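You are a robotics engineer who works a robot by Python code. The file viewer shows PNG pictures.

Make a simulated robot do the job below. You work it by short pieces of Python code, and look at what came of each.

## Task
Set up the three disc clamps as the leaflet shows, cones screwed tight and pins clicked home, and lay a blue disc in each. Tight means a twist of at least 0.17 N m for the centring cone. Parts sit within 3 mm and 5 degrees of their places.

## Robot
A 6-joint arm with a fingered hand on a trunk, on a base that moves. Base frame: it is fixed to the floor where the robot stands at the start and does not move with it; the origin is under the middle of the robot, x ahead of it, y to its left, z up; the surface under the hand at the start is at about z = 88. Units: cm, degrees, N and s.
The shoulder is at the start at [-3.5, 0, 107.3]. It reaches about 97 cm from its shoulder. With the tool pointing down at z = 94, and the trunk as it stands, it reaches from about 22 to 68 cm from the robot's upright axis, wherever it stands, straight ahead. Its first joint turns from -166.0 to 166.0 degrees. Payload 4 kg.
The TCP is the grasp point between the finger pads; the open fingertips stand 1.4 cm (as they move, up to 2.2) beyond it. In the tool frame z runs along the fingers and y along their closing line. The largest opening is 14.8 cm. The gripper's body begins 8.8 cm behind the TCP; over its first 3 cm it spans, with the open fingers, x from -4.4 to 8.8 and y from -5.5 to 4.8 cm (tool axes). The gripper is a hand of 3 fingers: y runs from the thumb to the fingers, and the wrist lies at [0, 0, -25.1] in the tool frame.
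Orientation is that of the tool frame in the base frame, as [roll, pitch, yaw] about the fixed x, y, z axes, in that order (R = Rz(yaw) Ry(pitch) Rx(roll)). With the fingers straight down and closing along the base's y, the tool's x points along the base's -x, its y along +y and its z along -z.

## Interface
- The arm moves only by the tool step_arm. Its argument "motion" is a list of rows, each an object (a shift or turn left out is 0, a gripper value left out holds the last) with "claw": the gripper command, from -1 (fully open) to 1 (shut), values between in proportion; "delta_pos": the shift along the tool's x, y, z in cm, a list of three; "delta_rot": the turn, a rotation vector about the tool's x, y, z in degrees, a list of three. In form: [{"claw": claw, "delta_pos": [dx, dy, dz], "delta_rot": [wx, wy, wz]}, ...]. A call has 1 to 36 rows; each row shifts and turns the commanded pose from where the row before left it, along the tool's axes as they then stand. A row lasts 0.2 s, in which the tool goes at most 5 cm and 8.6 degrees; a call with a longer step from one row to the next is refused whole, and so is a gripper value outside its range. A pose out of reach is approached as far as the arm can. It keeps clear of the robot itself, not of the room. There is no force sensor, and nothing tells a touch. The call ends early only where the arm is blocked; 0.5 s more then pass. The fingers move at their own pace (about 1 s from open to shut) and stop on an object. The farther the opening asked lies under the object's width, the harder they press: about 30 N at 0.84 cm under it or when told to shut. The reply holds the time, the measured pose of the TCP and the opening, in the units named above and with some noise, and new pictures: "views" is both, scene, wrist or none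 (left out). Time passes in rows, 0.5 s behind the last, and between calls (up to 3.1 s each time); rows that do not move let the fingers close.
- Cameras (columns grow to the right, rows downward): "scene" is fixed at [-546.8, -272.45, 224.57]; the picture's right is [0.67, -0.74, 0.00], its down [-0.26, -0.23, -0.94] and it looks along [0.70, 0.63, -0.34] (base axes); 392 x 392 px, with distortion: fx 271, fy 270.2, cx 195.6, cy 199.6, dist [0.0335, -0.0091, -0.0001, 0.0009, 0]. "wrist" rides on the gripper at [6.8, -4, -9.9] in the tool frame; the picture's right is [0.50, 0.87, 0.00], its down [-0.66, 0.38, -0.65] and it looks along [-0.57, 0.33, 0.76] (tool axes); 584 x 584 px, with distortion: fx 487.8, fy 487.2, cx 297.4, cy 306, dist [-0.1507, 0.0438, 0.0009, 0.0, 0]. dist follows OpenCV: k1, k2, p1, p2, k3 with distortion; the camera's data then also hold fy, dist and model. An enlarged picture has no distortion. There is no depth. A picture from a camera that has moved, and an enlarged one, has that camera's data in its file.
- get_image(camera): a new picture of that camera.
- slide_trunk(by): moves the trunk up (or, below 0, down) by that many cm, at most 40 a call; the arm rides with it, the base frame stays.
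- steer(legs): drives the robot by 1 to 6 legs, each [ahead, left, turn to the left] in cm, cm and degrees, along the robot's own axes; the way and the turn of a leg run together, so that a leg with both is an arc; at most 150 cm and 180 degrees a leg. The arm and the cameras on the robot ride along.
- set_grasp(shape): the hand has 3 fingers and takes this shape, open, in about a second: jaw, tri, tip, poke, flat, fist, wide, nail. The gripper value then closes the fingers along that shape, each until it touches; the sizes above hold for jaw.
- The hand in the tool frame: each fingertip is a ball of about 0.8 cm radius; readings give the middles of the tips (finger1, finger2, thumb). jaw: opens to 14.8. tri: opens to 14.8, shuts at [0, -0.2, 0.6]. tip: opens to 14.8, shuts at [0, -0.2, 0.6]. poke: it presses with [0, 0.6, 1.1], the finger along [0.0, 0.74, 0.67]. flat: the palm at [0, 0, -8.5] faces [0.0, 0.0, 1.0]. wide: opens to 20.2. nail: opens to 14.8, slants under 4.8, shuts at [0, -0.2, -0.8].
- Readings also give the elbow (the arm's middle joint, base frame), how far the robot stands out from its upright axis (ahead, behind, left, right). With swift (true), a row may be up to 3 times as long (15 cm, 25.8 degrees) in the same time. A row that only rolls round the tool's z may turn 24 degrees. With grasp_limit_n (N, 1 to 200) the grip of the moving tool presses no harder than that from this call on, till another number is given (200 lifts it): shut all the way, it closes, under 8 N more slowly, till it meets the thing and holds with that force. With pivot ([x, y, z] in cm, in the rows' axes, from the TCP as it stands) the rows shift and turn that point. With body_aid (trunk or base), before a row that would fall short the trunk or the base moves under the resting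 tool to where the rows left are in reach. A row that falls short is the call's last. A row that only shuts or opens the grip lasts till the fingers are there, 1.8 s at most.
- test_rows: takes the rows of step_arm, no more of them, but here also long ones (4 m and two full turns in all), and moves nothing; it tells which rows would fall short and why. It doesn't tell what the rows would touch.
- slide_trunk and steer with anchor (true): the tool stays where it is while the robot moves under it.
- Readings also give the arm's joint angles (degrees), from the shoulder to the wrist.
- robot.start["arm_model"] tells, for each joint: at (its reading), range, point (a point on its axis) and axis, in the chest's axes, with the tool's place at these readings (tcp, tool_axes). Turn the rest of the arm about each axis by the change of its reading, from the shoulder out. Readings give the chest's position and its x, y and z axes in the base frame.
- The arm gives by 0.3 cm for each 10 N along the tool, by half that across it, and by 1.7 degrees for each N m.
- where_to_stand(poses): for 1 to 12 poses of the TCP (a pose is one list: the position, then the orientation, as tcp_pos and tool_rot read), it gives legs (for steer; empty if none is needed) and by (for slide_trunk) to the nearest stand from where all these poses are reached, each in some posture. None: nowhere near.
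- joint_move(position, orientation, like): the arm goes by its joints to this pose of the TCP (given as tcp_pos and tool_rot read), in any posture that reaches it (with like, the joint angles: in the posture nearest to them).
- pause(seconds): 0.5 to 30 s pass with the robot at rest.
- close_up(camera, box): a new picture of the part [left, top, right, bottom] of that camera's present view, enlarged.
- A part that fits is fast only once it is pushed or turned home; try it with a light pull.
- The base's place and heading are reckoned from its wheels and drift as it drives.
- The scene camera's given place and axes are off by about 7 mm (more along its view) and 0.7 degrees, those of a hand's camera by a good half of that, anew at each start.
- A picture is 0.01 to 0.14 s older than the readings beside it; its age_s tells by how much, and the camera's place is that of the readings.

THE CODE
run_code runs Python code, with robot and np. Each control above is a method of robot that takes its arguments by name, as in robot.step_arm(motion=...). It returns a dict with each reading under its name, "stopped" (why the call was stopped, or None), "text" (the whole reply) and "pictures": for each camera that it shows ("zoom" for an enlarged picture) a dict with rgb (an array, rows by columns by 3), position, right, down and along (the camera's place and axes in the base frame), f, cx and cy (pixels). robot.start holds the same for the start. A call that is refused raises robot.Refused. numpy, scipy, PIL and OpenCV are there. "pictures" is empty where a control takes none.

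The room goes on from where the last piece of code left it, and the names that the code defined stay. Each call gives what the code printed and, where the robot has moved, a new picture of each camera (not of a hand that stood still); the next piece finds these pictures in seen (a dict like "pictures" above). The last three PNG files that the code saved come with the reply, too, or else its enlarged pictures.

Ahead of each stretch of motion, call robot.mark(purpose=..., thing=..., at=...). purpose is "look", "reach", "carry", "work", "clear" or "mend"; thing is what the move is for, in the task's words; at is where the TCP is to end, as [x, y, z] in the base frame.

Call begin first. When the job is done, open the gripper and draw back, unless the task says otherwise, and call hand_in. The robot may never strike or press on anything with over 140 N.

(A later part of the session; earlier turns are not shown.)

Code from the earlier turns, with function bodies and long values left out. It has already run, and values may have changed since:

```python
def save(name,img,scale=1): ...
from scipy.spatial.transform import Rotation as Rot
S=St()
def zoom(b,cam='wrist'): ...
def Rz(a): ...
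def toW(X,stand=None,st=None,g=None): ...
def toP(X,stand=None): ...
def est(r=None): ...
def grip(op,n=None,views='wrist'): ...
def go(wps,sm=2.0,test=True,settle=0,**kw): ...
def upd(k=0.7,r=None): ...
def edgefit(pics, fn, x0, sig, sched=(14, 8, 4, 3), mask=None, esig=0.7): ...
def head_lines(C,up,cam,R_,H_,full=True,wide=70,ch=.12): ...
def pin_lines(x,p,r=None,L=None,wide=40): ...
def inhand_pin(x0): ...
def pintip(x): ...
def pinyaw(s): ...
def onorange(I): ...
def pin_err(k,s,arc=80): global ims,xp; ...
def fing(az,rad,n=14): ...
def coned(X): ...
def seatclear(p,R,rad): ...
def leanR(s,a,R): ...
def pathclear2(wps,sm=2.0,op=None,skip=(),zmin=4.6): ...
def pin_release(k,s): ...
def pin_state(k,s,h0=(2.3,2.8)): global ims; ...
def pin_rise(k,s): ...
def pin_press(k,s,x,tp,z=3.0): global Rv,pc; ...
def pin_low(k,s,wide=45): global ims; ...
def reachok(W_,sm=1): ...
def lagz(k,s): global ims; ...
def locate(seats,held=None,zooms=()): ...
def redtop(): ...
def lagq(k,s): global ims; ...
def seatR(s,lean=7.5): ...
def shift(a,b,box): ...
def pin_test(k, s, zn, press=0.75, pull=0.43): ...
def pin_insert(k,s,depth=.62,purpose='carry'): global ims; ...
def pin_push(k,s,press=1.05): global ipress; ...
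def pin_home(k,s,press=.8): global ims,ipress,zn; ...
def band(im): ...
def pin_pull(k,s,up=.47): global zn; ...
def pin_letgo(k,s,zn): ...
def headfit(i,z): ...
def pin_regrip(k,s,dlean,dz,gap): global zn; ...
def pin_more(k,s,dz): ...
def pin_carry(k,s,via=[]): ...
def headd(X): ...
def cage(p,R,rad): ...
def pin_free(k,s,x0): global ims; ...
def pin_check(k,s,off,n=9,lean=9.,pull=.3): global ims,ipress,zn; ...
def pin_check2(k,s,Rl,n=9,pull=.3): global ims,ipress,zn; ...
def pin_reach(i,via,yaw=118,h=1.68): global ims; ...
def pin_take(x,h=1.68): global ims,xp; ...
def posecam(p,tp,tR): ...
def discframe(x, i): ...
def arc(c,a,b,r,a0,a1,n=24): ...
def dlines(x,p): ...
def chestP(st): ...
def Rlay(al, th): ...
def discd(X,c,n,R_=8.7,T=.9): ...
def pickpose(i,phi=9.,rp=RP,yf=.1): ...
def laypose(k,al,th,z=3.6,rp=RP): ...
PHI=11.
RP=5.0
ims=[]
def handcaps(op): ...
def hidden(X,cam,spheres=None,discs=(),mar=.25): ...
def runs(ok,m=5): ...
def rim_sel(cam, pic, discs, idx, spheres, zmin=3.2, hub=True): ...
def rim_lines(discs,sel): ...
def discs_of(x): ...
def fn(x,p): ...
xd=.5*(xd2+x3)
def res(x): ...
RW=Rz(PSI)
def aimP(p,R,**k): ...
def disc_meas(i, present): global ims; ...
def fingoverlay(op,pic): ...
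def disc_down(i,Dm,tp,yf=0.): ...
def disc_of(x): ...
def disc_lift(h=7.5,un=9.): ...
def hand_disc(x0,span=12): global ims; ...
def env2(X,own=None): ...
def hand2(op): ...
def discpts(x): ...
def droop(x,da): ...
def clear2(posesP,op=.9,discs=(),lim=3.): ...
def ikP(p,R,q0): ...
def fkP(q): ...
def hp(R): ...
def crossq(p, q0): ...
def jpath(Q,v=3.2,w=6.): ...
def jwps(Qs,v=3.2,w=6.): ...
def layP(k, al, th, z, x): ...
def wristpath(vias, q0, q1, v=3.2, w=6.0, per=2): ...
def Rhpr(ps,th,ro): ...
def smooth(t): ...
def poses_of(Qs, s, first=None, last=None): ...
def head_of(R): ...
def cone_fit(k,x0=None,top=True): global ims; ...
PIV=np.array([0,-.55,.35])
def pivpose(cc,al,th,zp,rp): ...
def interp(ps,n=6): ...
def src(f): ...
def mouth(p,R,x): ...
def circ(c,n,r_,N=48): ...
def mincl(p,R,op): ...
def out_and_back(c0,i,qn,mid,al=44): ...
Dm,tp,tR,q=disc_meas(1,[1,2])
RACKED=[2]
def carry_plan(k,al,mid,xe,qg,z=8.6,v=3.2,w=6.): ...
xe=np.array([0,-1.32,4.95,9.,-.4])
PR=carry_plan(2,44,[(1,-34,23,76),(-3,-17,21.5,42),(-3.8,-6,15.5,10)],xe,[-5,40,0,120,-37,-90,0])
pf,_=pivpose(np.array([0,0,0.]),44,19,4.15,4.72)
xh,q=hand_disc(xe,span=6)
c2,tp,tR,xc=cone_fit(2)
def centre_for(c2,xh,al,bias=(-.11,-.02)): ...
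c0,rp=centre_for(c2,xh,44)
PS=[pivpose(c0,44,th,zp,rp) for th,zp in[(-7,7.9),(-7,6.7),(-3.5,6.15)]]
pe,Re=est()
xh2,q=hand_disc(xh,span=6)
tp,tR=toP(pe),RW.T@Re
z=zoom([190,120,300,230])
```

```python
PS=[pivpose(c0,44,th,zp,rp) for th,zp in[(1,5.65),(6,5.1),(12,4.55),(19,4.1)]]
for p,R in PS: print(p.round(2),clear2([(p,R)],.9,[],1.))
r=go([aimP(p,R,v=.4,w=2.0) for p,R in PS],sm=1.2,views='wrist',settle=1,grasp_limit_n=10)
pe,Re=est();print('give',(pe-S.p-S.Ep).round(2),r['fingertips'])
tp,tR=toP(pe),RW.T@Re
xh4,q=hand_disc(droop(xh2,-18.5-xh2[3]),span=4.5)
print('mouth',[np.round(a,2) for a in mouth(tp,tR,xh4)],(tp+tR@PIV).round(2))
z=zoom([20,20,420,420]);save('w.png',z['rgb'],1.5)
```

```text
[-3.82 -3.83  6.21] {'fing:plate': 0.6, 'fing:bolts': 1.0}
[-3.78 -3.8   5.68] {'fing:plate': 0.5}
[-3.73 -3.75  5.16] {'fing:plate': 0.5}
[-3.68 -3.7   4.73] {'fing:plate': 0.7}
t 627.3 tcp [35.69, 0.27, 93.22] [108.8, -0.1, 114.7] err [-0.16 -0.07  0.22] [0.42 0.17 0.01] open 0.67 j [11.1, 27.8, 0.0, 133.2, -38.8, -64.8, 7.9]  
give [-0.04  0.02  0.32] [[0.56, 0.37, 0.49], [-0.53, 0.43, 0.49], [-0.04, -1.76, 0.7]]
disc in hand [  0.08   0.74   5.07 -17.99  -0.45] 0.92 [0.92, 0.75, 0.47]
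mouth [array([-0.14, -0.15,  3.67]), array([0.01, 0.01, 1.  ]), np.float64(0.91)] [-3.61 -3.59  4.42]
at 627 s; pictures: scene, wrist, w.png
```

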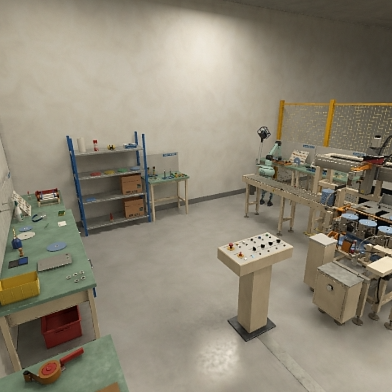

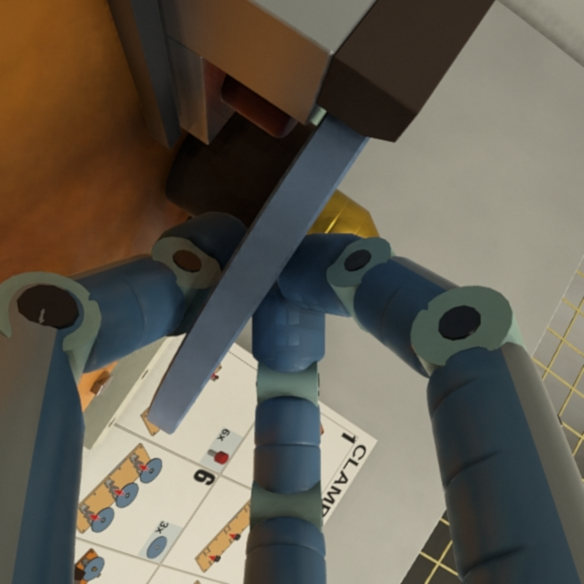

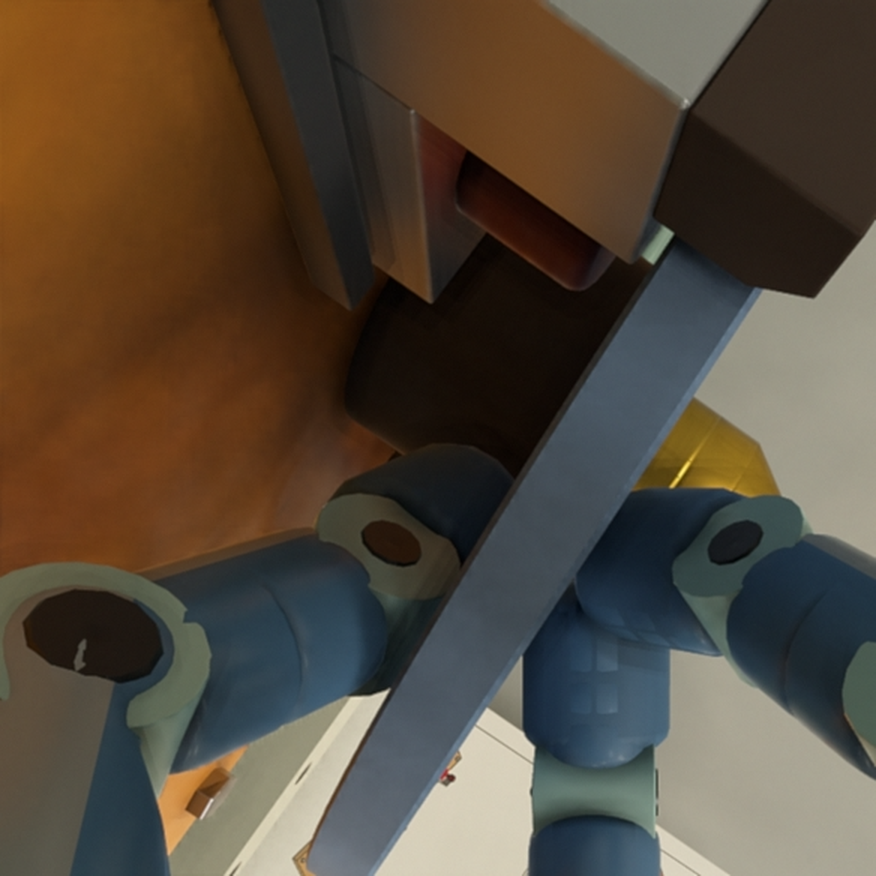

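```python
LAID=[1,2]
pe_,_=pivpose(c0,44,31,7.5,11.)
robot.mark(purpose='clear',thing='blue disc',at=toW(pe_).tolist())
p,R=pivpose(c0,44,20,3.9,rp)
r=go([aimP(p,R,v=.4,w=2,op=2.6)],sm=1.,views='wrist',settle=2)
pe,Re=est();print('give',(pe-S.p-S.Ep).round(2),r['fingertips'],(toP(pe)+RW.T@Re@PIV).round(2))
tp,tR=toP(pe),RW.T@Re;print([(tp+tR@np.array(t_)).round(2) for t_ in r['fingertips']])
z=zoom([20,20,420,420]);save('w.png',z['rgb'],1.5)
```

```text
t 628.4 tcp [35.72, 0.41, 92.82] [109.8, 0.2, 114.5] err [-0.14  0.06  0.02] [ 0.15  0.05 -0.19] open 2.81 j [10.8, 27.7, 0.0, 133.0, -38.6, -63.5, 7.7]  
give [-0.02  0.05  0.13] [[1.79, 0.93, 0.56], [-1.84, 1.09, 0.59], [-0.05, -2.03, 0.53]] [-3.61 -3.55  4.03]
[array([-4.34, -1.77,  5.34]), array([-1.78, -4.34,  5.5 ]), array([-3.81, -3.82,  2.58])]
at 628 s; pictures: scene, wrist, w.png
```

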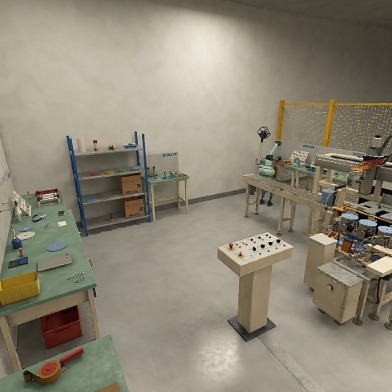

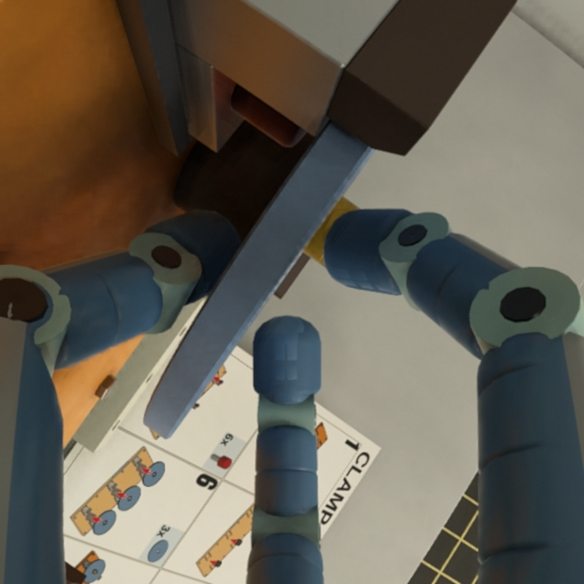

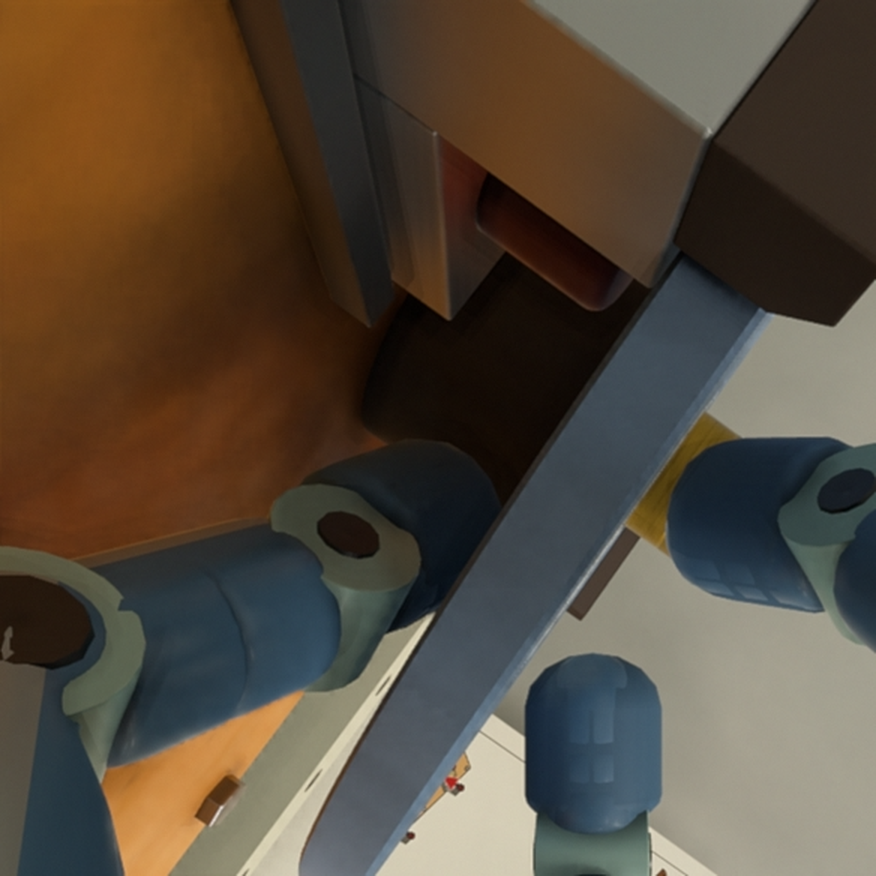

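```python
qn=np.array(S.last['joint angles'])
c0w=c0+[0,0,-.07]
PS,PR,Qs,s,(ph,Rh)=out_and_back(c0w,2,qn,[(-6.5,-14.5,14.5,44),(1,-28,19.5,66)])
print(len(PR),s[-1]);q_=Qs[0]
for (p,R),si in list(zip(PR,s))[::2]+[(PR[-1],s[-1])]:
    q_,e=ikP(p,R,q_);print(round(si,1),p.round(1),round(np.degrees(np.arctan2(R[0,0],-R[1,0]))%360-180),q_.round(0),round(e,2),np.linalg.norm(p-25.1*R[:,2]-[-55.5,-23,19.5]).round(1))
print(clear2(PR,2.6,[],3.))
print([clear2(interp((PS+[PR[0]])[i:i+2]),2.6,[],1.) for i in range(5)])
```

```text
23 10.650199096833308
0.0 [-8.  -7.9  8.1] 44 [ 16.  13.   0. 139. -52. -48.  19.] 0.0 32.0
1.0 [ -7.6 -10.5  11.2] 25 [  9.   2.   0. 141. -29. -29.  18.] 0.0 30.6
1.9 [ -6.9 -13.3  13.7] 14 [  7.  -3.   0. 137. -10. -12.  10.] 0.0 32.8
2.9 [ -5.8 -16.3  15.5] 8 [  9.  -5.   0. 131.   0.   1.   2.] 0.0 36.1
3.9 [ -4.1 -19.4  17.2] 3 [ 13.  -4.   0. 123.   1.  14.   3.] 0.0 40.5
4.8 [ -2.1 -22.6  18.5] -1 [ 17.  -0.   0. 114.   2.  26.   2.] 0.0 45.2
5.8 [ -0.  -26.   19.3] -4 [ 22.   4.   0. 105.   5.  36.  -1.] 0.0 49.6
6.8 [  1.6 -29.4  19.5] -3 [26.  9.  0. 97.  8. 43. -8.] 0.0 53.2
7.7 [  3.1 -32.9  19.5] -1 [ 30.  14.   0.  89.  10.  50. -15.] 0.0 56.6
8.7 [  4.5 -36.5  19.5] 0 [ 34.  19.   0.  80.  11.  57. -19.] 0.0 59.9
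9.7 [  5.8 -40.1  19.4] 0 [ 37.  25.   0.  71.  11.  64. -21.] 0.0 63.1
10.7 [  7.  -43.9  19.2] 0 [ 40.  31.   0.  61.  11.  70. -23.] 0.0 66.1
10.7 [  7.  -43.9  19.2] 0 [ 40.  31.   0.  61.  11.  70. -23.] 0.0 66.1
{'fing:laid2': 2.7, 'fing:racked2': 1.6}
[{'fing:plate': 0.3, 'fing:laid2': 0.1, 'fing:bolts': 0.4}, {'fing:plate': 0.4, 'fing:laid2': 0.1, 'fing:bolts': 0.1}, {'fing:plate': 0.8, 'fing:laid2': 0.1, 'fing:bolts': 0.1}, {'fing:laid2': 0.2, 'fing:bolts': 0.3}, {'fing:bolts': 0.9}]
at 628 s; pictures: none, as the robot has not moved
```

```python
W_=[aimP(p,R,v=v_,w=w_) for (p,R),v_,w_ in zip(PS,(.5,.9,1.,1.2,1.6),(2,3,3.5,4,4))]+[aimP(*PR[0],v=2.2,w=4)]
r=go(W_,sm=1.0,views='wrist');zB=r['pictures']['wrist']['rgb']
p,R=pickpose(2,PHI,RP,0.)
robot.mark(purpose='reach',thing='blue disc',at=toW(p).tolist())
r=go([aimP(p,R,v=4.,w=7.5) for p,R in PR[1:]],sm=2,views='wrist',settle=2)
upd(.9)
Dm,tp,tR,q=disc_meas(2,[2])
print([d_[0].round(2) for d_ in Dm])
save('w.png',np.hstack([zB,ims[0]]),1)
```

```text
t 630.4 tcp [30.24, -2.16, 96.35] [120.9, 0.2, 114.5] err [-0.14  0.04  0.  ] [ 0.11  0.14 -0.17] open 2.64 j [15.6, 12.3, 0.0, 139.2, -51.7, -47.4, 19.3]  
t 634.4 tcp [32.67, -41.16, 107.56] [168.7, -0.1, 71.0] err [-0.13  0.01  0.05] [ 0.24 -0.    0.31] open 2.64 j [40.0, 30.8, 0.0, 61.4, 10.9, 70.0, -23.2]  
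 est [ 32.63 -41.09 107.58] [168.69, -0.09, 70.91] resid [0.01 0.09 0.14] [-0.02 -0.32  0.01]
Traceback (most recent call last):
  File "code240", line 7, in <module>
    Dm,tp,tR,q=disc_meas(2,[2])
               ~~~~~~~~~^^^^^^^
  File "code200", line 12, in disc_meas
    x,q,o=edgefit(PE,lambda x,p:rim_lines(ds(x),SEL[id(p)]),np.zeros(3+len(D0)),[.4,.15,.4]+[.4]*len(D0),sched=(14,8,5,3,2));ims=o;print('discs dv,dz,yaw,du',x.round(2),round(q,2),'tcp',tp.round(2));return ds(x),tp,tR,q
          ~~~~~~~^^^^^^^^^^^^^^^^^^^^^^^^^^^^^^^^^^^^^^^^^^^^^^^^^^^^^^^^^^^^^^^^^^^^^^^^^^^^^^^^^^^^^^^^^^^^^^^^^^^^^^^^^^^
  File "code41", line 11, in edgefit
    q,t=pts(x,p);n=np.c_[t[:,1],-t[:,0]];n/=np.linalg.norm(n,axis=1)[:,None]+1e-9;s=np.arange(-w-1,w+1.01,.5);Q=q[:,None]+n[:,None]*s[None,:,None]
        ~~~^^^^^
  File "code41", line 7, in pts
    L=[proj(p,l) for l in fn(x,p)];return np.concatenate(L),np.concatenate([np.gradient(l,axis=0) for l in L])
                                          ~~~~~~~~~~~~~~^^^
ValueError: need at least one array to concatenate
at 634 s; pictures: scene, wrist, 1383_zoom.png, 1384_zoom.png
```

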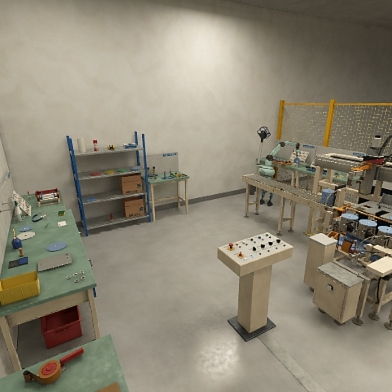

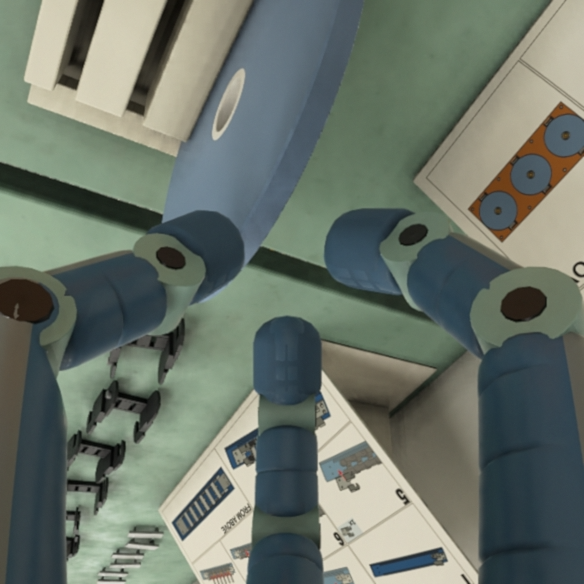

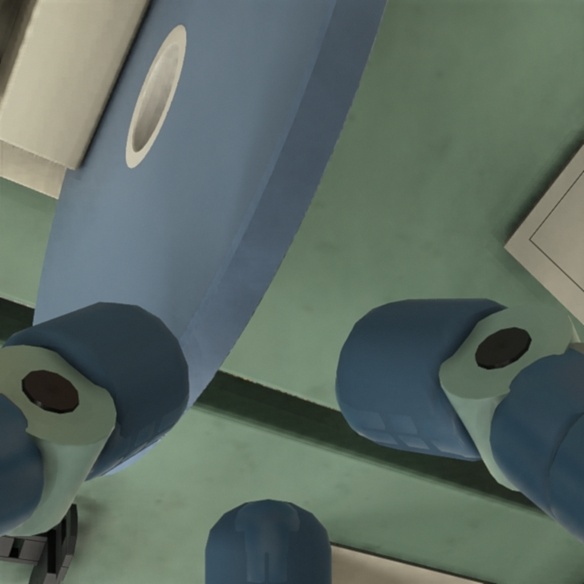

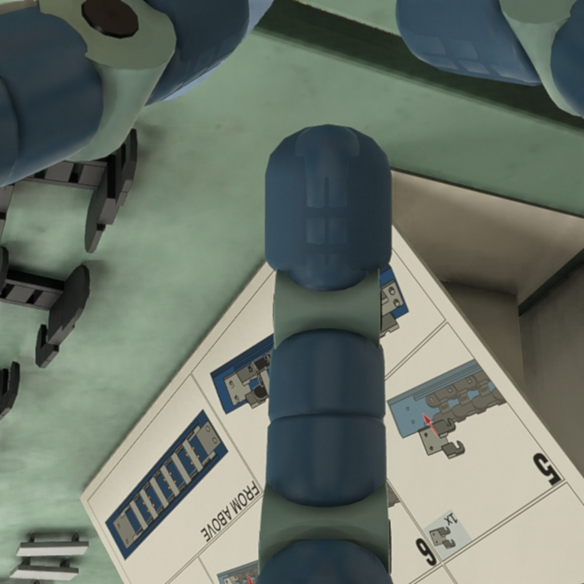

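```python
def disc_meas(i,present,boxes=([150,60,450,360],[140,0,400,260])):
    global ims
    pe,Re=est();tp,tR=toP(pe),RW.T@Re;Pn,Rr=handcaps(S.last['opening']);sph=(tp+Pn@tR.T,Rr)
    D0=[d_ for j,d_ in enumerate(discs_of(xd)) if j in present];PE=[posecam(zoom(b),tp,tR) for b in boxes]
    SEL={id(p):rim_sel(p['position'],p,D0,range(len(D0)),sph) for p in PE}
    def ds(x): 
        Q=Rz(x[2]);return [(D0[0][0]+Q@(c-D0[0][0])+[x[3+j],x[0],x[1]],Q@n,R_,T) for j,(c,n,R_,T) in enumerate(D0)]
    x,q,o=edgefit(PE,lambda x,p:rim_lines(ds(x),SEL[id(p)]),np.zeros(3+len(D0)),[.4,.15,.4]+[.4]*len(D0),sched=(14,8,5,3,2));ims=o;print('discs dv,dz,yaw,du',x.round(2),round(q,2),'tcp',tp.round(2));return ds(x),tp,tR,q
Dm,tp,tR,q=disc_meas(2,[2])
print([d_[0].round(2) for d_ in Dm])
save('w.png',np.hstack([zB,ims[0]]),1)
# the lay at clamp 3
c3=np.array([0,-21.,0])
for al in(30,38,44,50,56,62):
    lay=[pivpose(c3,al,th,zp,4.8) for th,zp in[(-7,9),(-7,6.7),(-3.5,6.15),(1,5.65),(6,5.1),(12,4.55),(19,4.2)]]
    wd=[pivpose(c3,al,*s_) for s_ in[(20,4.1,4.8),(22.5,4.1,6.0),(26,4.1,7.5),(27,4.2,8.5),(28,4.6,10.3),(31,7.5,11)]]
    q_=np.array([30,40,0,130,-60,-100,0.]);J=[];dm=99
    for p,R in lay+wd: q_,e=ikP(p,R,q_);J.append(np.r_[q_,e]);dm=min(dm,np.linalg.norm(p-25.1*R[:,2]-[-55.5,-23,19.5]))
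    J=np.array(J);RK=RACKED;RACKED=[]
    print(al,clear2(interp(lay),.9,[],1.5),clear2(interp(wd),2.6,[],1.5),'\n  ',J.min(0).round(0),J.max(0).round(1),round(dm,1));RACKED=RK
```

```text
discs dv,dz,yaw,du [0.03 0.24 0.06 0.04] 0.97 tcp [  7.   -43.84  19.39]
[array([  6.68, -43.9 ,   7.85])]
30 {'fing:bolts': 0.7, 'fing:plate': 0.5, 'fing:cone3': 1.4, 'fing:seat3-1': 1.1} {'fing:plate': 0.3, 'fing:seat3-1': 0.3, 'fing:bolts': 0.2} 
   [  37.   13.    0.  134.  -66. -106.   -1.    0.] [ 44.1  44.9   0.  142.5 -48.8 -56.3  21.7   0. ] 30.9
38 {'fing:bolts': 0.2, 'fing:plate': 0.5, 'body:plate': 1.3, 'body:bolts': 1.4, 'fing:cone3': 1.4, 'fing:seat3-1': 1.5} {'fing:plate': 0.3, 'fing:seat3-1': 1.1, 'fing:bolts': -0.3} 
   [  41.   17.    0.  128.  -79. -103.    2.    0.] [ 48.   45.6   0.  135.5 -59.9 -59.7  25.8   0. ] 34.9
44 {'fing:bolts': 0.5, 'fing:plate': 0.5, 'body:plate': 1.3, 'body:bolts': 1.4, 'fing:cone3': 1.4} {'fing:plate': 0.3, 'fing:seat3-1': 1.5, 'fing:bolts': -0.0} 
   [  43.   20.    0.  123.  -87. -102.    6.    0.] [ 49.8  46.5   0.  129.6 -67.1 -62.5  28.7   0. ] 38.2
50 {'wrist:table': 1.0, 'fing:plate': 0.5, 'fing:bolts': 1.1, 'cam:table': 1.3, 'fing:cone3': 1.4} {'fing:plate': 0.3, 'fing:bolts': 0.8} 
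   [  44.   23.    0.  117.  -95. -102.   10.    0.] [ 50.8  47.7   0.  123.4 -73.6 -65.7  31.3   0. ] 41.5
56 {'wrist:table': -0.1, 'fing:plate': 0.5, 'cam:table': 1.3, 'fing:cone3': 1.4} {'fing:plate': 0.3} 
   [  45.   26.    0.  112. -101. -102.   14.    0.] [ 51.2  49.2   0.  116.7 -79.3 -69.2  33.6   0. ] 44.9
62 {'wrist:table': -0.4, 'cam:plate': 1.0, 'fing:plate': 0.5, 'body:rack': 1.4, 'cam:table': 1.3, 'fing:cone3': 1.4} {'fing:plate': 0.3} 
   [  45.   30.    0.  105. -107. -103.   18.    0.] [ 51.1  50.9   0.  109.8 -84.4 -73.   35.8   0. ] 48.3
at 634 s; pictures: w.png
```

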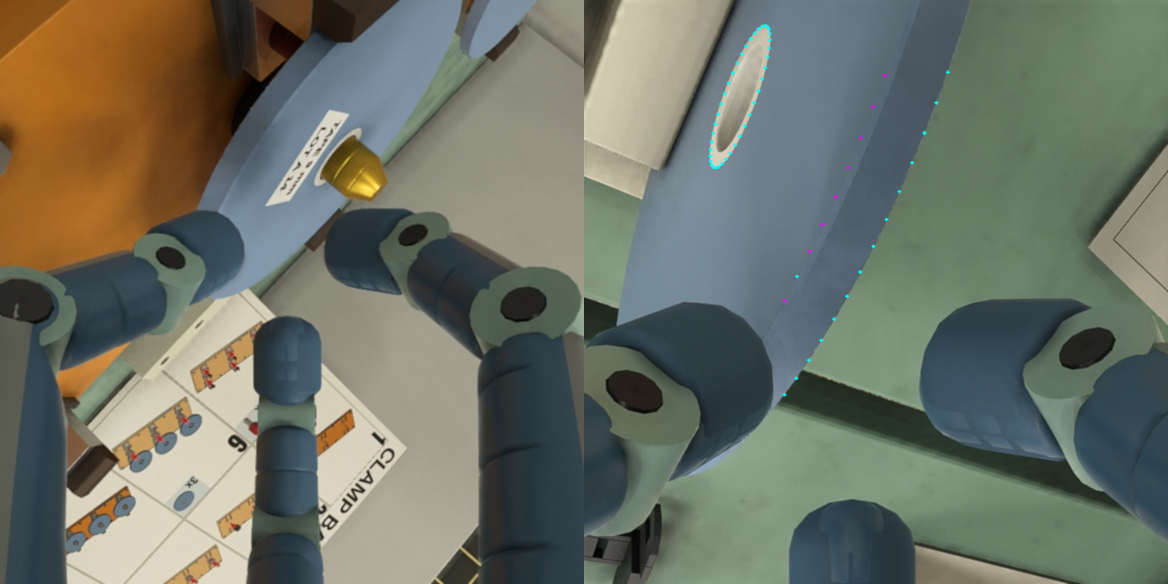

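```python
Dm2=[(Dm[0][0]-[0,0,.1],)+tuple(Dm[0][1:])]
disc_down(2,Dm2,tp)
save('w.png',zoom([100,100,480,480])['rgb'],1)
pe,Re=est();g_=pe-S.p-S.Ep
if np.abs(g_).max()<.3:
    r=grip(None,7);r=grip(None,22)
    pe,Re=est();print('give',(pe-S.p-S.Ep).round(2))
    xh,q=hand_disc(droop(np.array([0,-.7,5.25,2,0.]),9),span=6)
    save('w.png',np.hstack(ims),1)
```

```text
move [ 0.07 -0.06 -6.3 ]
t 636.3 tcp [32.76, -41.19, 101.1] [168.6, -0.1, 71.0] err [-0.08  0.06 -0.11] [ 0.21 -0.1   0.31] open 2.64 j [39.3, 32.7, 0.0, 68.7, 11.4, 60.8, -24.4]  
give [ 0.07  0.03 -0.1 ] [[1.79, 0.93, 0.56], [-1.84, 1.09, 0.59], [0.03, -2.09, 0.68]]
t 637.4 tcp [32.74, -41.2, 101.14] [168.7, -0.1, 71.0] err [-0.1   0.05 -0.07] [ 0.24 -0.    0.31] open 0.91 j [39.3, 32.7, 0.0, 68.7, 11.4, 60.8, -24.4]  
 tips [[0.99, 0.57, 0.61], [-0.85, 0.65, 0.63], [0.02, -1.72, 0.59]]
t 638.7 tcp [32.77, -41.18, 101.16] [168.8, 0.0, 70.9] err [-0.07  0.07 -0.05] [0.18 0.12 0.21] open 0.84 j [39.3, 32.7, 0.0, 68.5, 11.3, 61.0, -24.3]  
 tips [[0.63, 0.38, 0.56], [-0.55, 0.46, 0.63], [0.03, -1.53, 0.54]]
give [ 0.07 -0.01 -0.05]
disc in hand [-0.11 -1.43  5.1  10.41 -0.05] 0.83 [0.73, 0.83, 0.73]
at 639 s; pictures: scene, wrist, w.png
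```

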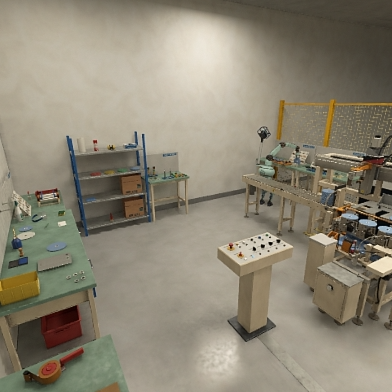

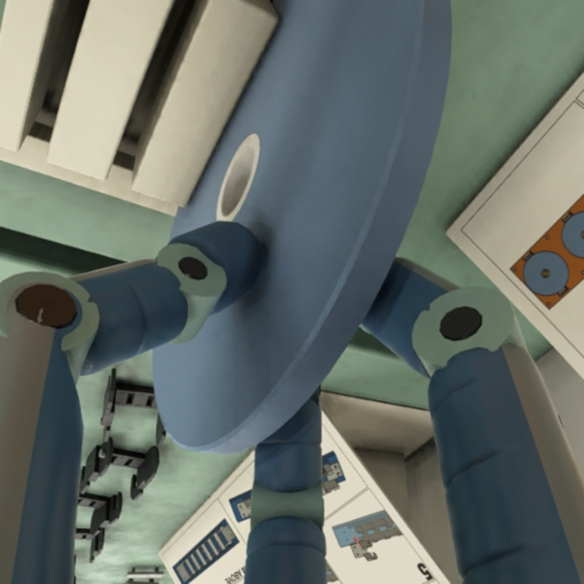

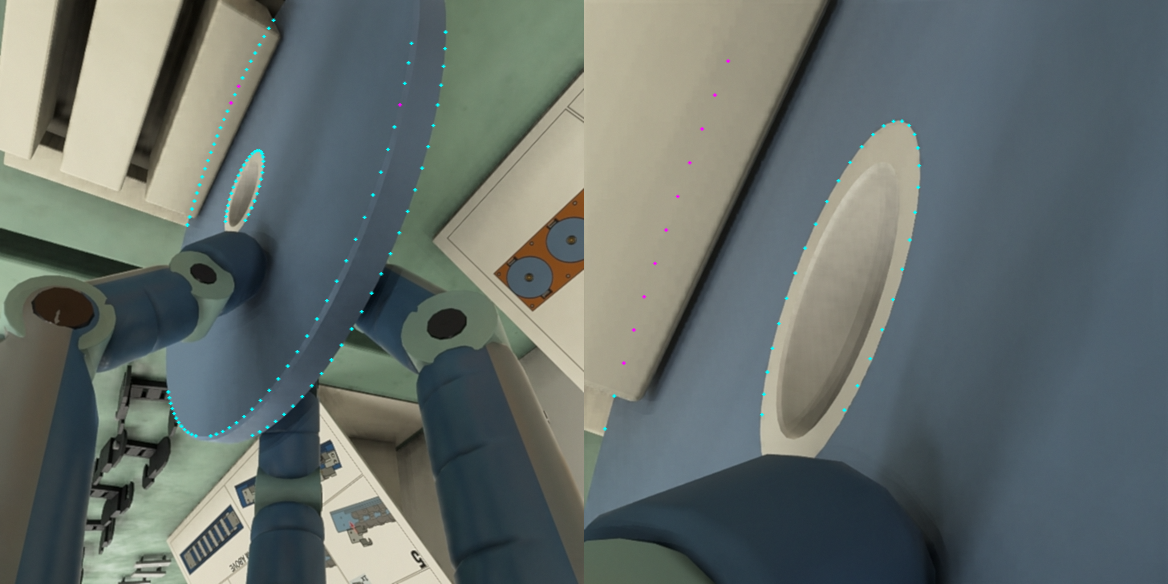

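```python
RACKED=[]
r=disc_lift()
xh,q=hand_disc([0,-.7,5.25,2,0])
save('w.png',np.hstack(ims),1)
xe=np.array([xh[0],-1.34,xh[2]-.13,9.6,0])
PR=carry_plan(3,48,[(3.5,-39,22.3,74),(-1,-31,21,42),(-3.3,-26.5,15.5,10)],xe,[45,45,0,122,-72,-102,8])
```

```text
[177.62271756   0.16083387  70.708625  ]
t 641.3 tcp [32.89, -41.34, 108.68] [177.8, 0.2, 70.7] err [-0.01 -0.07  0.03] [ 0.02  0.18 -0.01] open 0.82 j [38.6, 40.5, 0.0, 40.9, 6.6, 88.9, -19.4]  
give [0.15 0.   0.  ] [[0.61, 0.4, 0.47], [-0.39, 0.44, 0.48], [0.03, -1.53, 0.54]]
disc in hand [-0.1  -0.84  5.18  2.96 -0.6 ] 0.93 [0.92, 0.93, 0.92]
end [ -3.5 -24.8   9.8] [  45.   43.    0.  121.  -71. -101.   10.] 0.0 th0 87.9
0.0 [  7.1 -43.9  20.5] 0 [ 39.  40.   0.  41.   7.  89. -20.] 0.0 70.2
1.0 [  5.4 -41.7  21.6] 0 [ 38.  29.   0.  61.   9.  76. -20.] 0.0 66.1
2.0 [  3.9 -39.6  22.2] 0 [ 38.  20.   0.  74.  11.  65. -22.] 0.0 62.1
3.0 [  2.8 -37.9  22.3] -3 [ 36.  14.   0.  85.  13.  54. -20.] 0.0 58.1
4.0 [  1.8 -36.2  22.1] -8 [ 34.   8.   0.  95.  12.  43. -12.] 0.0 54.1
4.9 [  0.9 -34.6  21.9] -13 [ 31.   4.   0. 104.   7.  32.  -3.] 0.0 50.3
5.9 [  0.1 -33.1  21.6] -14 [ 28.   0.   0. 111.   2.  22.   5.] 0.0 46.7
6.9 [ -0.6 -31.8  21.3] -12 [ 27.  -2.   0. 118.   0.  12.   6.] 0.0 43.3
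7.9 [ -1.1 -30.7  20.9] -10 [ 26.  -4.   0. 125.   0.   1.   6.] 0.0 39.9
8.9 [ -1.7 -29.7  20.3] -8 [ 25.  -5.   0. 131.  -3. -10.   8.] 0.0 36.7
9.9 [ -2.2 -28.9  19.4] -4 [ 25.  -4.   0. 136. -10. -23.  12.] 0.0 33.7
10.9 [ -2.7 -28.   18.3] 1 [ 28.  -0.   0. 141. -18. -38.  14.] 0.0 31.3
11.9 [ -3.1 -27.3  17. ] 8 [ 32.   5.   0. 143. -26. -54.  15.] 0.0 30.0
12.9 [ -3.3 -26.6  15.7] 16 [ 36.  14.   0. 143. -36. -70.  14.] 0.0 30.4
13.8 [ -3.4 -25.9  14.1] 25 [ 40.  23.   0. 139. -47. -83.  12.] 0.0 32.7
14.8 [ -3.5 -25.3  12. ] 36 [ 43.  33.   0. 132. -59. -93.  10.] 0.0 36.7
15.8 [ -3.5 -24.8   9.8] 48 [  45.   43.    0.  121.  -71. -101.   10.] 0.0 42.7
8.550617991431864e-09 0.00018360906171721592
{'disc:cone3': 2.2, 'fing:cone3': 2.9}
at 641 s; pictures: scene, wrist, w.png
```

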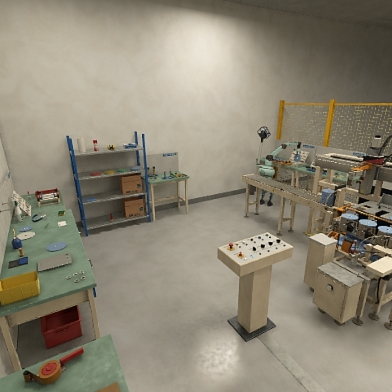

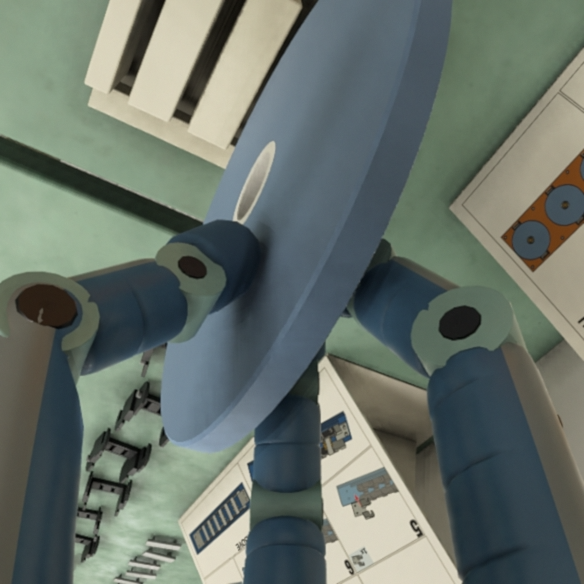

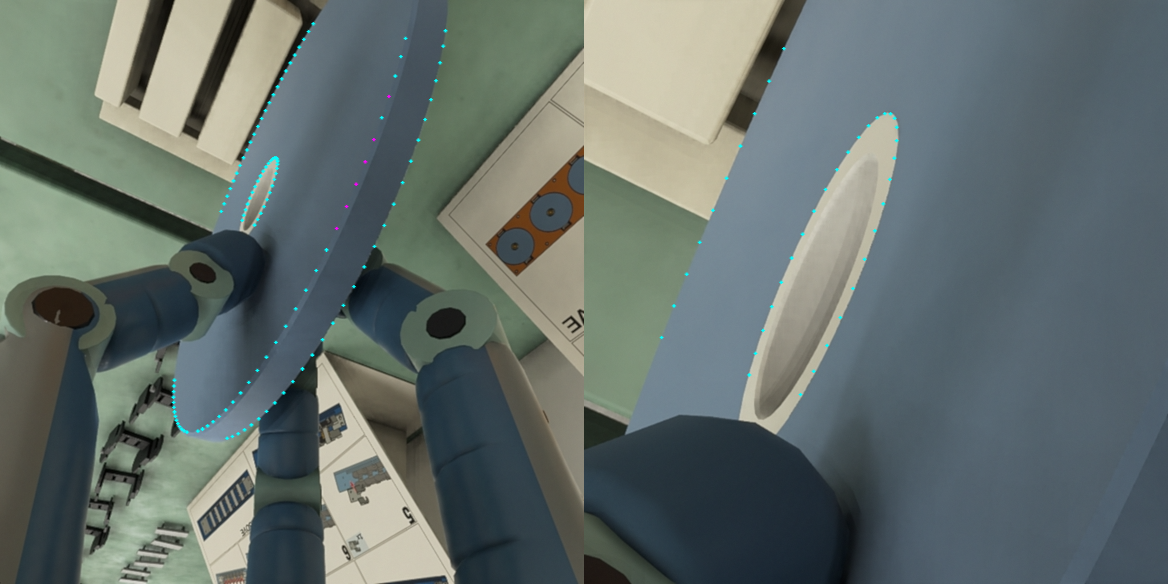

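```python
pf,_=pivpose(np.array([0,-21,0.]),48,19,4.15,4.8)
robot.mark(purpose='carry',thing='blue disc',at=toW(pf).tolist())
r=go([aimP(p,R,v=3.2,w=6.5) for p,R in PR[1:]],sm=2,views='wrist',settle=2)
upd(.9)
xh,q=hand_disc(xe,span=6)
c2,tp,tR,xc=cone_fit(3)
print('cone',c2.round(2),'mouth',[np.round(a,2) for a in mouth(tp,tR,xh)])
save('w.png',np.hstack([ims[0],zoom([20,20,320,320])['rgb']]),1)
```

```text
t 646.4 tcp [28.89, -19.66, 97.91] [83.4, 0.2, 118.7] err [-0.21  0.03  0.01] [-0.12  0.49  0.03] open 0.83 j [44.5, 43.0, 0.0, 121.4, -71.3, -100.6, 10.3]  
 est [ 28.95 -19.59  97.89] [83.35, 0.14, 118.81] resid [ 0.02  0.03 -0.06] [-0.29  0.24 -0.07]
disc in hand [-0.1  -1.37  5.09  9.35 -0.36] 0.79 [0.78, 0.79, 0.77]
cone [ 0.01 -0.18 -0.18  7.02  0.59  6.01] 0.94 [([0.01, -0.18, -0.18], 0.94), ([0.01, -0.18, 0.01], 0.74), ([0.01, -0.18, 0.01], 0.72), ([-0.19, -0.24, 0.03], 0.71)]
cone [  0.01 -21.18  -0.18] mouth [array([  0.04, -20.95,   8.49]), array([0.03, 0.04, 1.  ]), np.float64(2.74)]
at 646 s; pictures: scene, wrist, w.png
```

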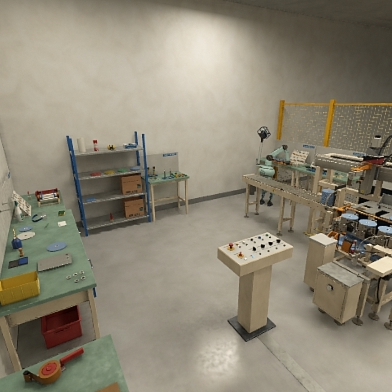

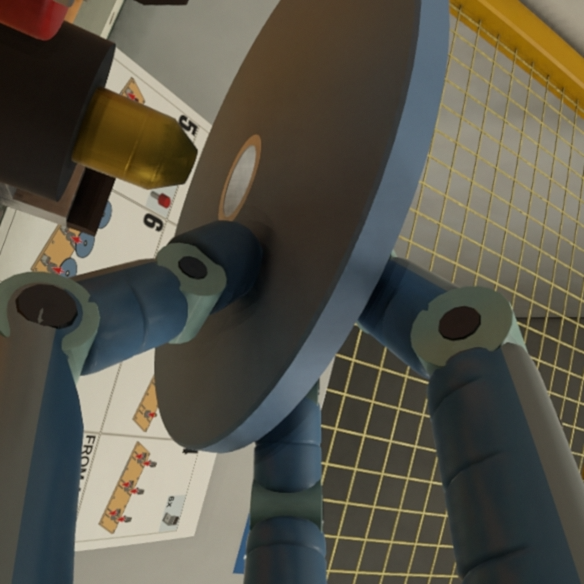

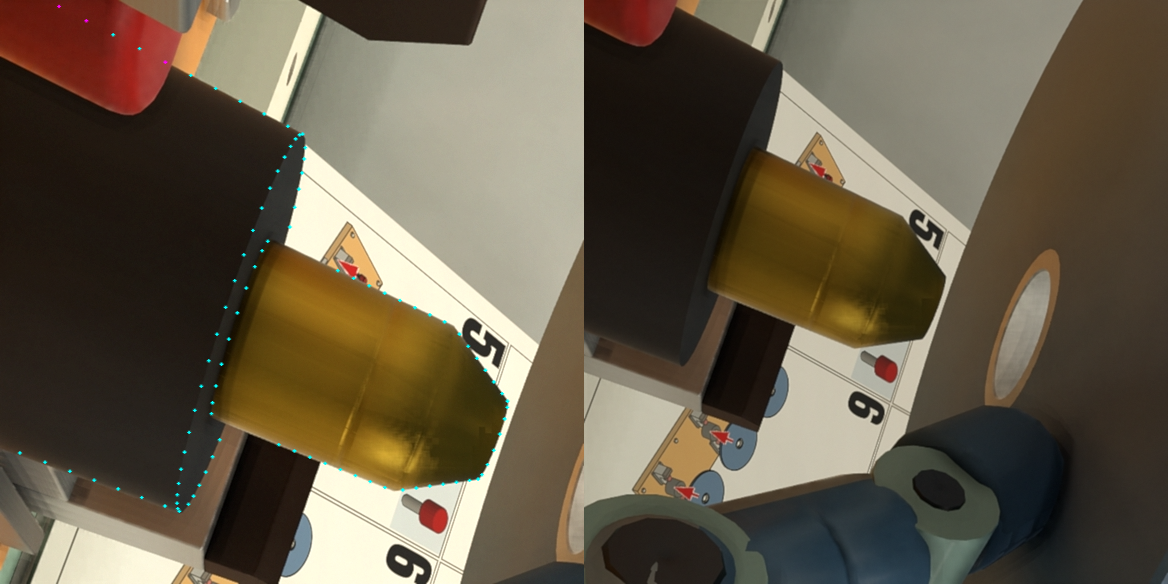

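```python
c0,rp=centre_for(c2,xh,48,bias=(-.1,-.02));print(c0,rp)
PS=[pivpose(c0,48,th,zp,rp) for th,zp in[(-7,7.9),(-7,6.7),(-3.5,6.15)]]
for p,R in PS: print(p.round(2),[np.round(a,2) for a in mouth(p,R,xh)],clear2([(p,R)],.9,[xh],1.5))
r=go([aimP(p,R,v=v_,w=1.5) for (p,R),v_ in zip(PS,(.7,.5,.35))],sm=1.2,views='wrist',settle=1)
pe,Re=est();print('give',(pe-S.p-S.Ep).round(2))
xh2,q=hand_disc(xh,span=6);tp,tR=toP(pe),RW.T@Re
print('mouth',[np.round(a,2) for a in mouth(tp,tR,xh2)])
z=zoom([190,120,300,230]);save('w.png',np.hstack([np.clip((z['rgb']/255.)**.6*255*1.1,0,255).astype(np.uint8),zoom([20,20,320,320])['rgb']]),1)
```

```text
[ -0.14957927 -21.11417427   0.        ] 4.811988791001046
[ -3.65 -25.     8.4 ] [array([ -0.09, -21.2 ,   7.22]), array([0.02, 0.03, 1.  ]), np.float64(2.38)] {'disc:cone3': 1.3}
[ -3.65 -25.     7.2 ] [array([ -0.09, -21.2 ,   6.02]), array([0.02, 0.03, 1.  ]), np.float64(2.38)] {'fing:plate': 1.1, 'fing:bolts': 1.1, 'cam:table': 1.4, 'disc:seat3+1': 1.0, 'disc:seat3-1': 1.3, 'disc:cone3': 0.7}
[ -3.63 -24.97   6.68] [array([ -0.13, -21.24,   5.18]), array([0.06, 0.08, 0.99]), np.float64(5.86)] {'fing:plate': 0.8, 'fing:bolts': 1.0, 'disc:seat3+1': 0.3, 'disc:seat3-1': 0.8, 'disc:cone3': 0.6}
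t 648.3 tcp [28.81, -19.9, 94.99] [86.7, -0.1, 118.7] err [-0.11 -0.02  0.13] [0.16 0.51 0.  ] open 0.82 j [44.9, 45.4, 0.0, 120.5, -72.5, -97.8, 8.9]  
give [-0.03 -0.09  0.07]
disc in hand [-0.06 -1.4   5.09 10.33 -0.12] 0.61 [0.58, 0.61, 0.55]
mouth [array([ -0.16, -21.32,   5.21]), array([0.08, 0.09, 0.99]), np.float64(7.02)]
at 648 s; pictures: scene, wrist, w.png
```

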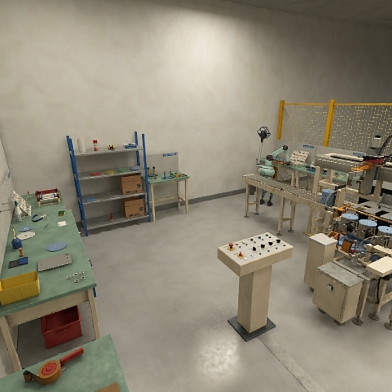

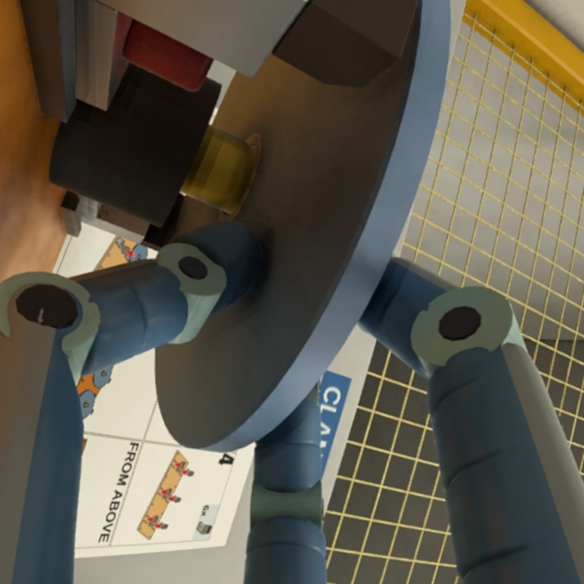

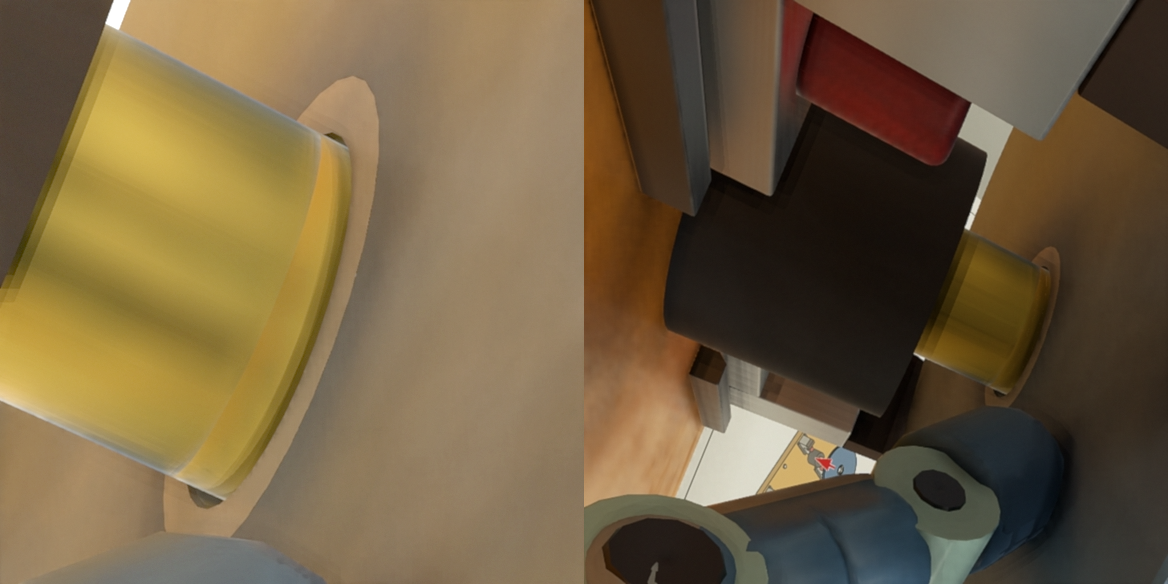

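```python
c0=c0+[0,.04,0]
PS=[pivpose(c0,48,th,zp,rp) for th,zp in[(1,5.65),(6,5.1),(12,4.55),(19,4.05)]]
for p,R in PS: print(p.round(2),clear2([(p,R)],.9,[],1.))
r=go([aimP(p,R,v=.4,w=2.0) for p,R in PS],sm=1.2,views='wrist',settle=1,grasp_limit_n=10)
pe,Re=est();print('give',(pe-S.p-S.Ep).round(2),r['fingertips'])
tp,tR=toP(pe),RW.T@Re
xh4,q=hand_disc(droop(xh2,-18.5-xh2[3]),span=4.5)
print('mouth',[np.round(a,2) for a in mouth(tp,tR,xh4)],(tp+tR@PIV).round(2))
z=zoom([20,20,420,420]);save('w.png',z['rgb'],1.5)
```

```text
[ -3.6  -24.9    6.21] {'fing:plate': 0.6, 'fing:bolts': 0.9}
[ -3.56 -24.87   5.68] {'fing:plate': 0.5, 'fing:bolts': 0.8}
[ -3.52 -24.82   5.16] {'fing:plate': 0.5, 'fing:bolts': 0.8}
[ -3.47 -24.76   4.68] {'fing:plate': 0.7, 'fing:bolts': 0.8}
t 651.5 tcp [28.96, -19.7, 92.95] [108.5, 0.0, 118.8] err [-0.17  0.03  0.08] [ 0.41 -0.15  0.1 ] open 0.75 j [44.1, 33.8, 0.0, 123.3, -77.4, -73.9, 18.0]  
give [-0.06 -0.05  0.14] [[0.58, 0.35, 0.52], [-0.39, 0.44, 0.48], [0.04, -1.84, 0.7]]
disc in hand [ -0.18   0.8    4.94 -17.99  -1.54] 0.72 [0.72, 0.69, 0.6]
mouth [array([ -0.06, -21.3 ,   3.56]), array([-0.01,  0.02,  1.  ]), np.float64(1.48)] [ -3.41 -24.72   4.19]
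at 652 s; pictures: scene, wrist, w.png
```

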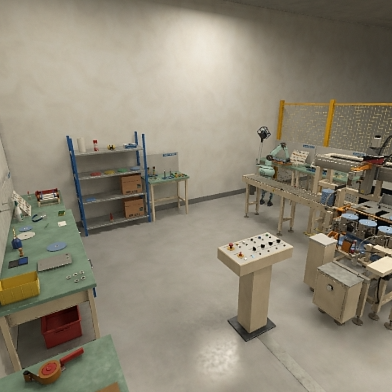

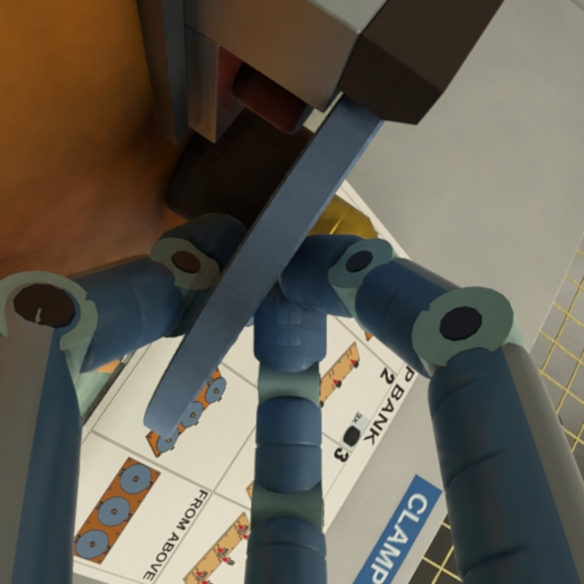

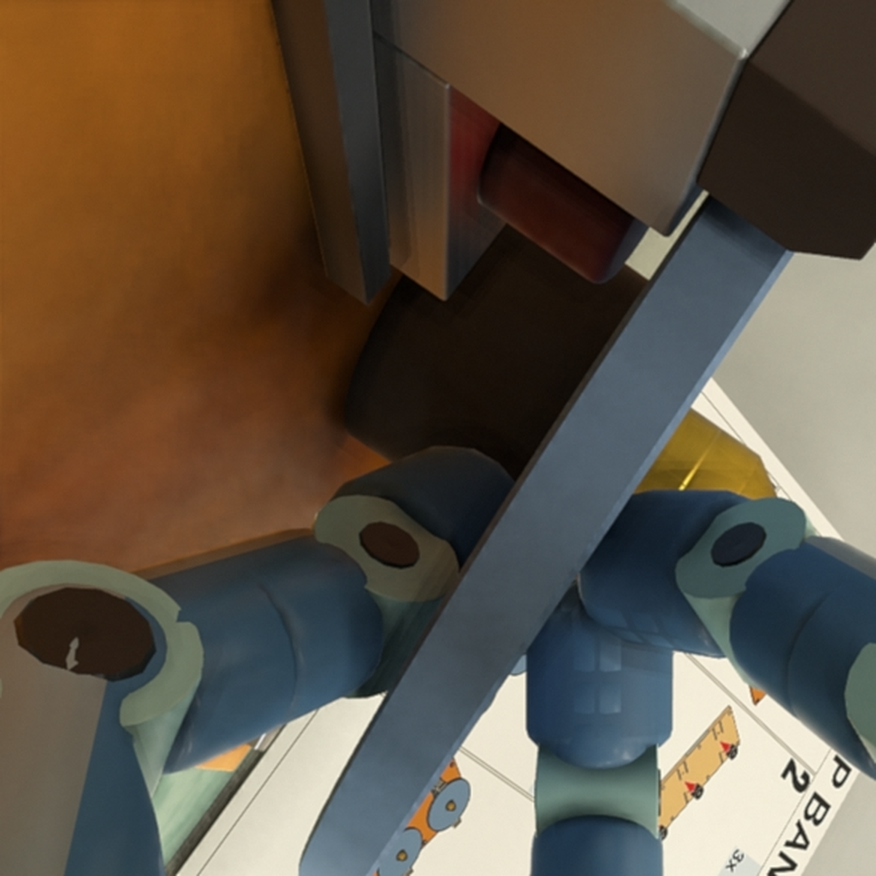

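```python
LAID=[1,2,3]
pe_,_=pivpose(c0,48,31,7.5,11.)
robot.mark(purpose='clear',thing='blue disc',at=toW(pe_).tolist())
p,R=pivpose(c0,48,20,3.97,rp)
r=go([aimP(p,R,v=.4,w=2,op=2.6)],sm=1.,views='wrist',settle=2)
pe,Re=est();print('give',(pe-S.p-S.Ep).round(2),r['fingertips'],(toP(pe)+RW.T@Re@PIV).round(2))
tp,tR=toP(pe),RW.T@Re;print([(tp+tR@np.array(t_)).round(2) for t_ in r['fingertips']])
z=zoom([20,20,420,420]);save('w.png',z['rgb'],1.5)
```

```text
t 652.4 tcp [28.9, -19.68, 92.8] [110.0, 0.0, 118.8] err [-0.24  0.05  0.01] [0.17 0.29 0.1 ] open 2.72 j [43.9, 33.1, 0.0, 123.4, -77.7, -72.3, 18.6]  
give [-0.07 -0.04  0.06] [[1.83, 1.09, 0.6], [-1.82, 1.06, 0.61], [0.0, -2.17, 0.59]] [ -3.42 -24.71   4.03]
[array([ -4.24, -22.89,   5.49]), array([ -1.54, -25.34,   5.45]), array([ -3.64, -24.95,   2.43])]
at 652 s; pictures: scene, wrist, w.png
```

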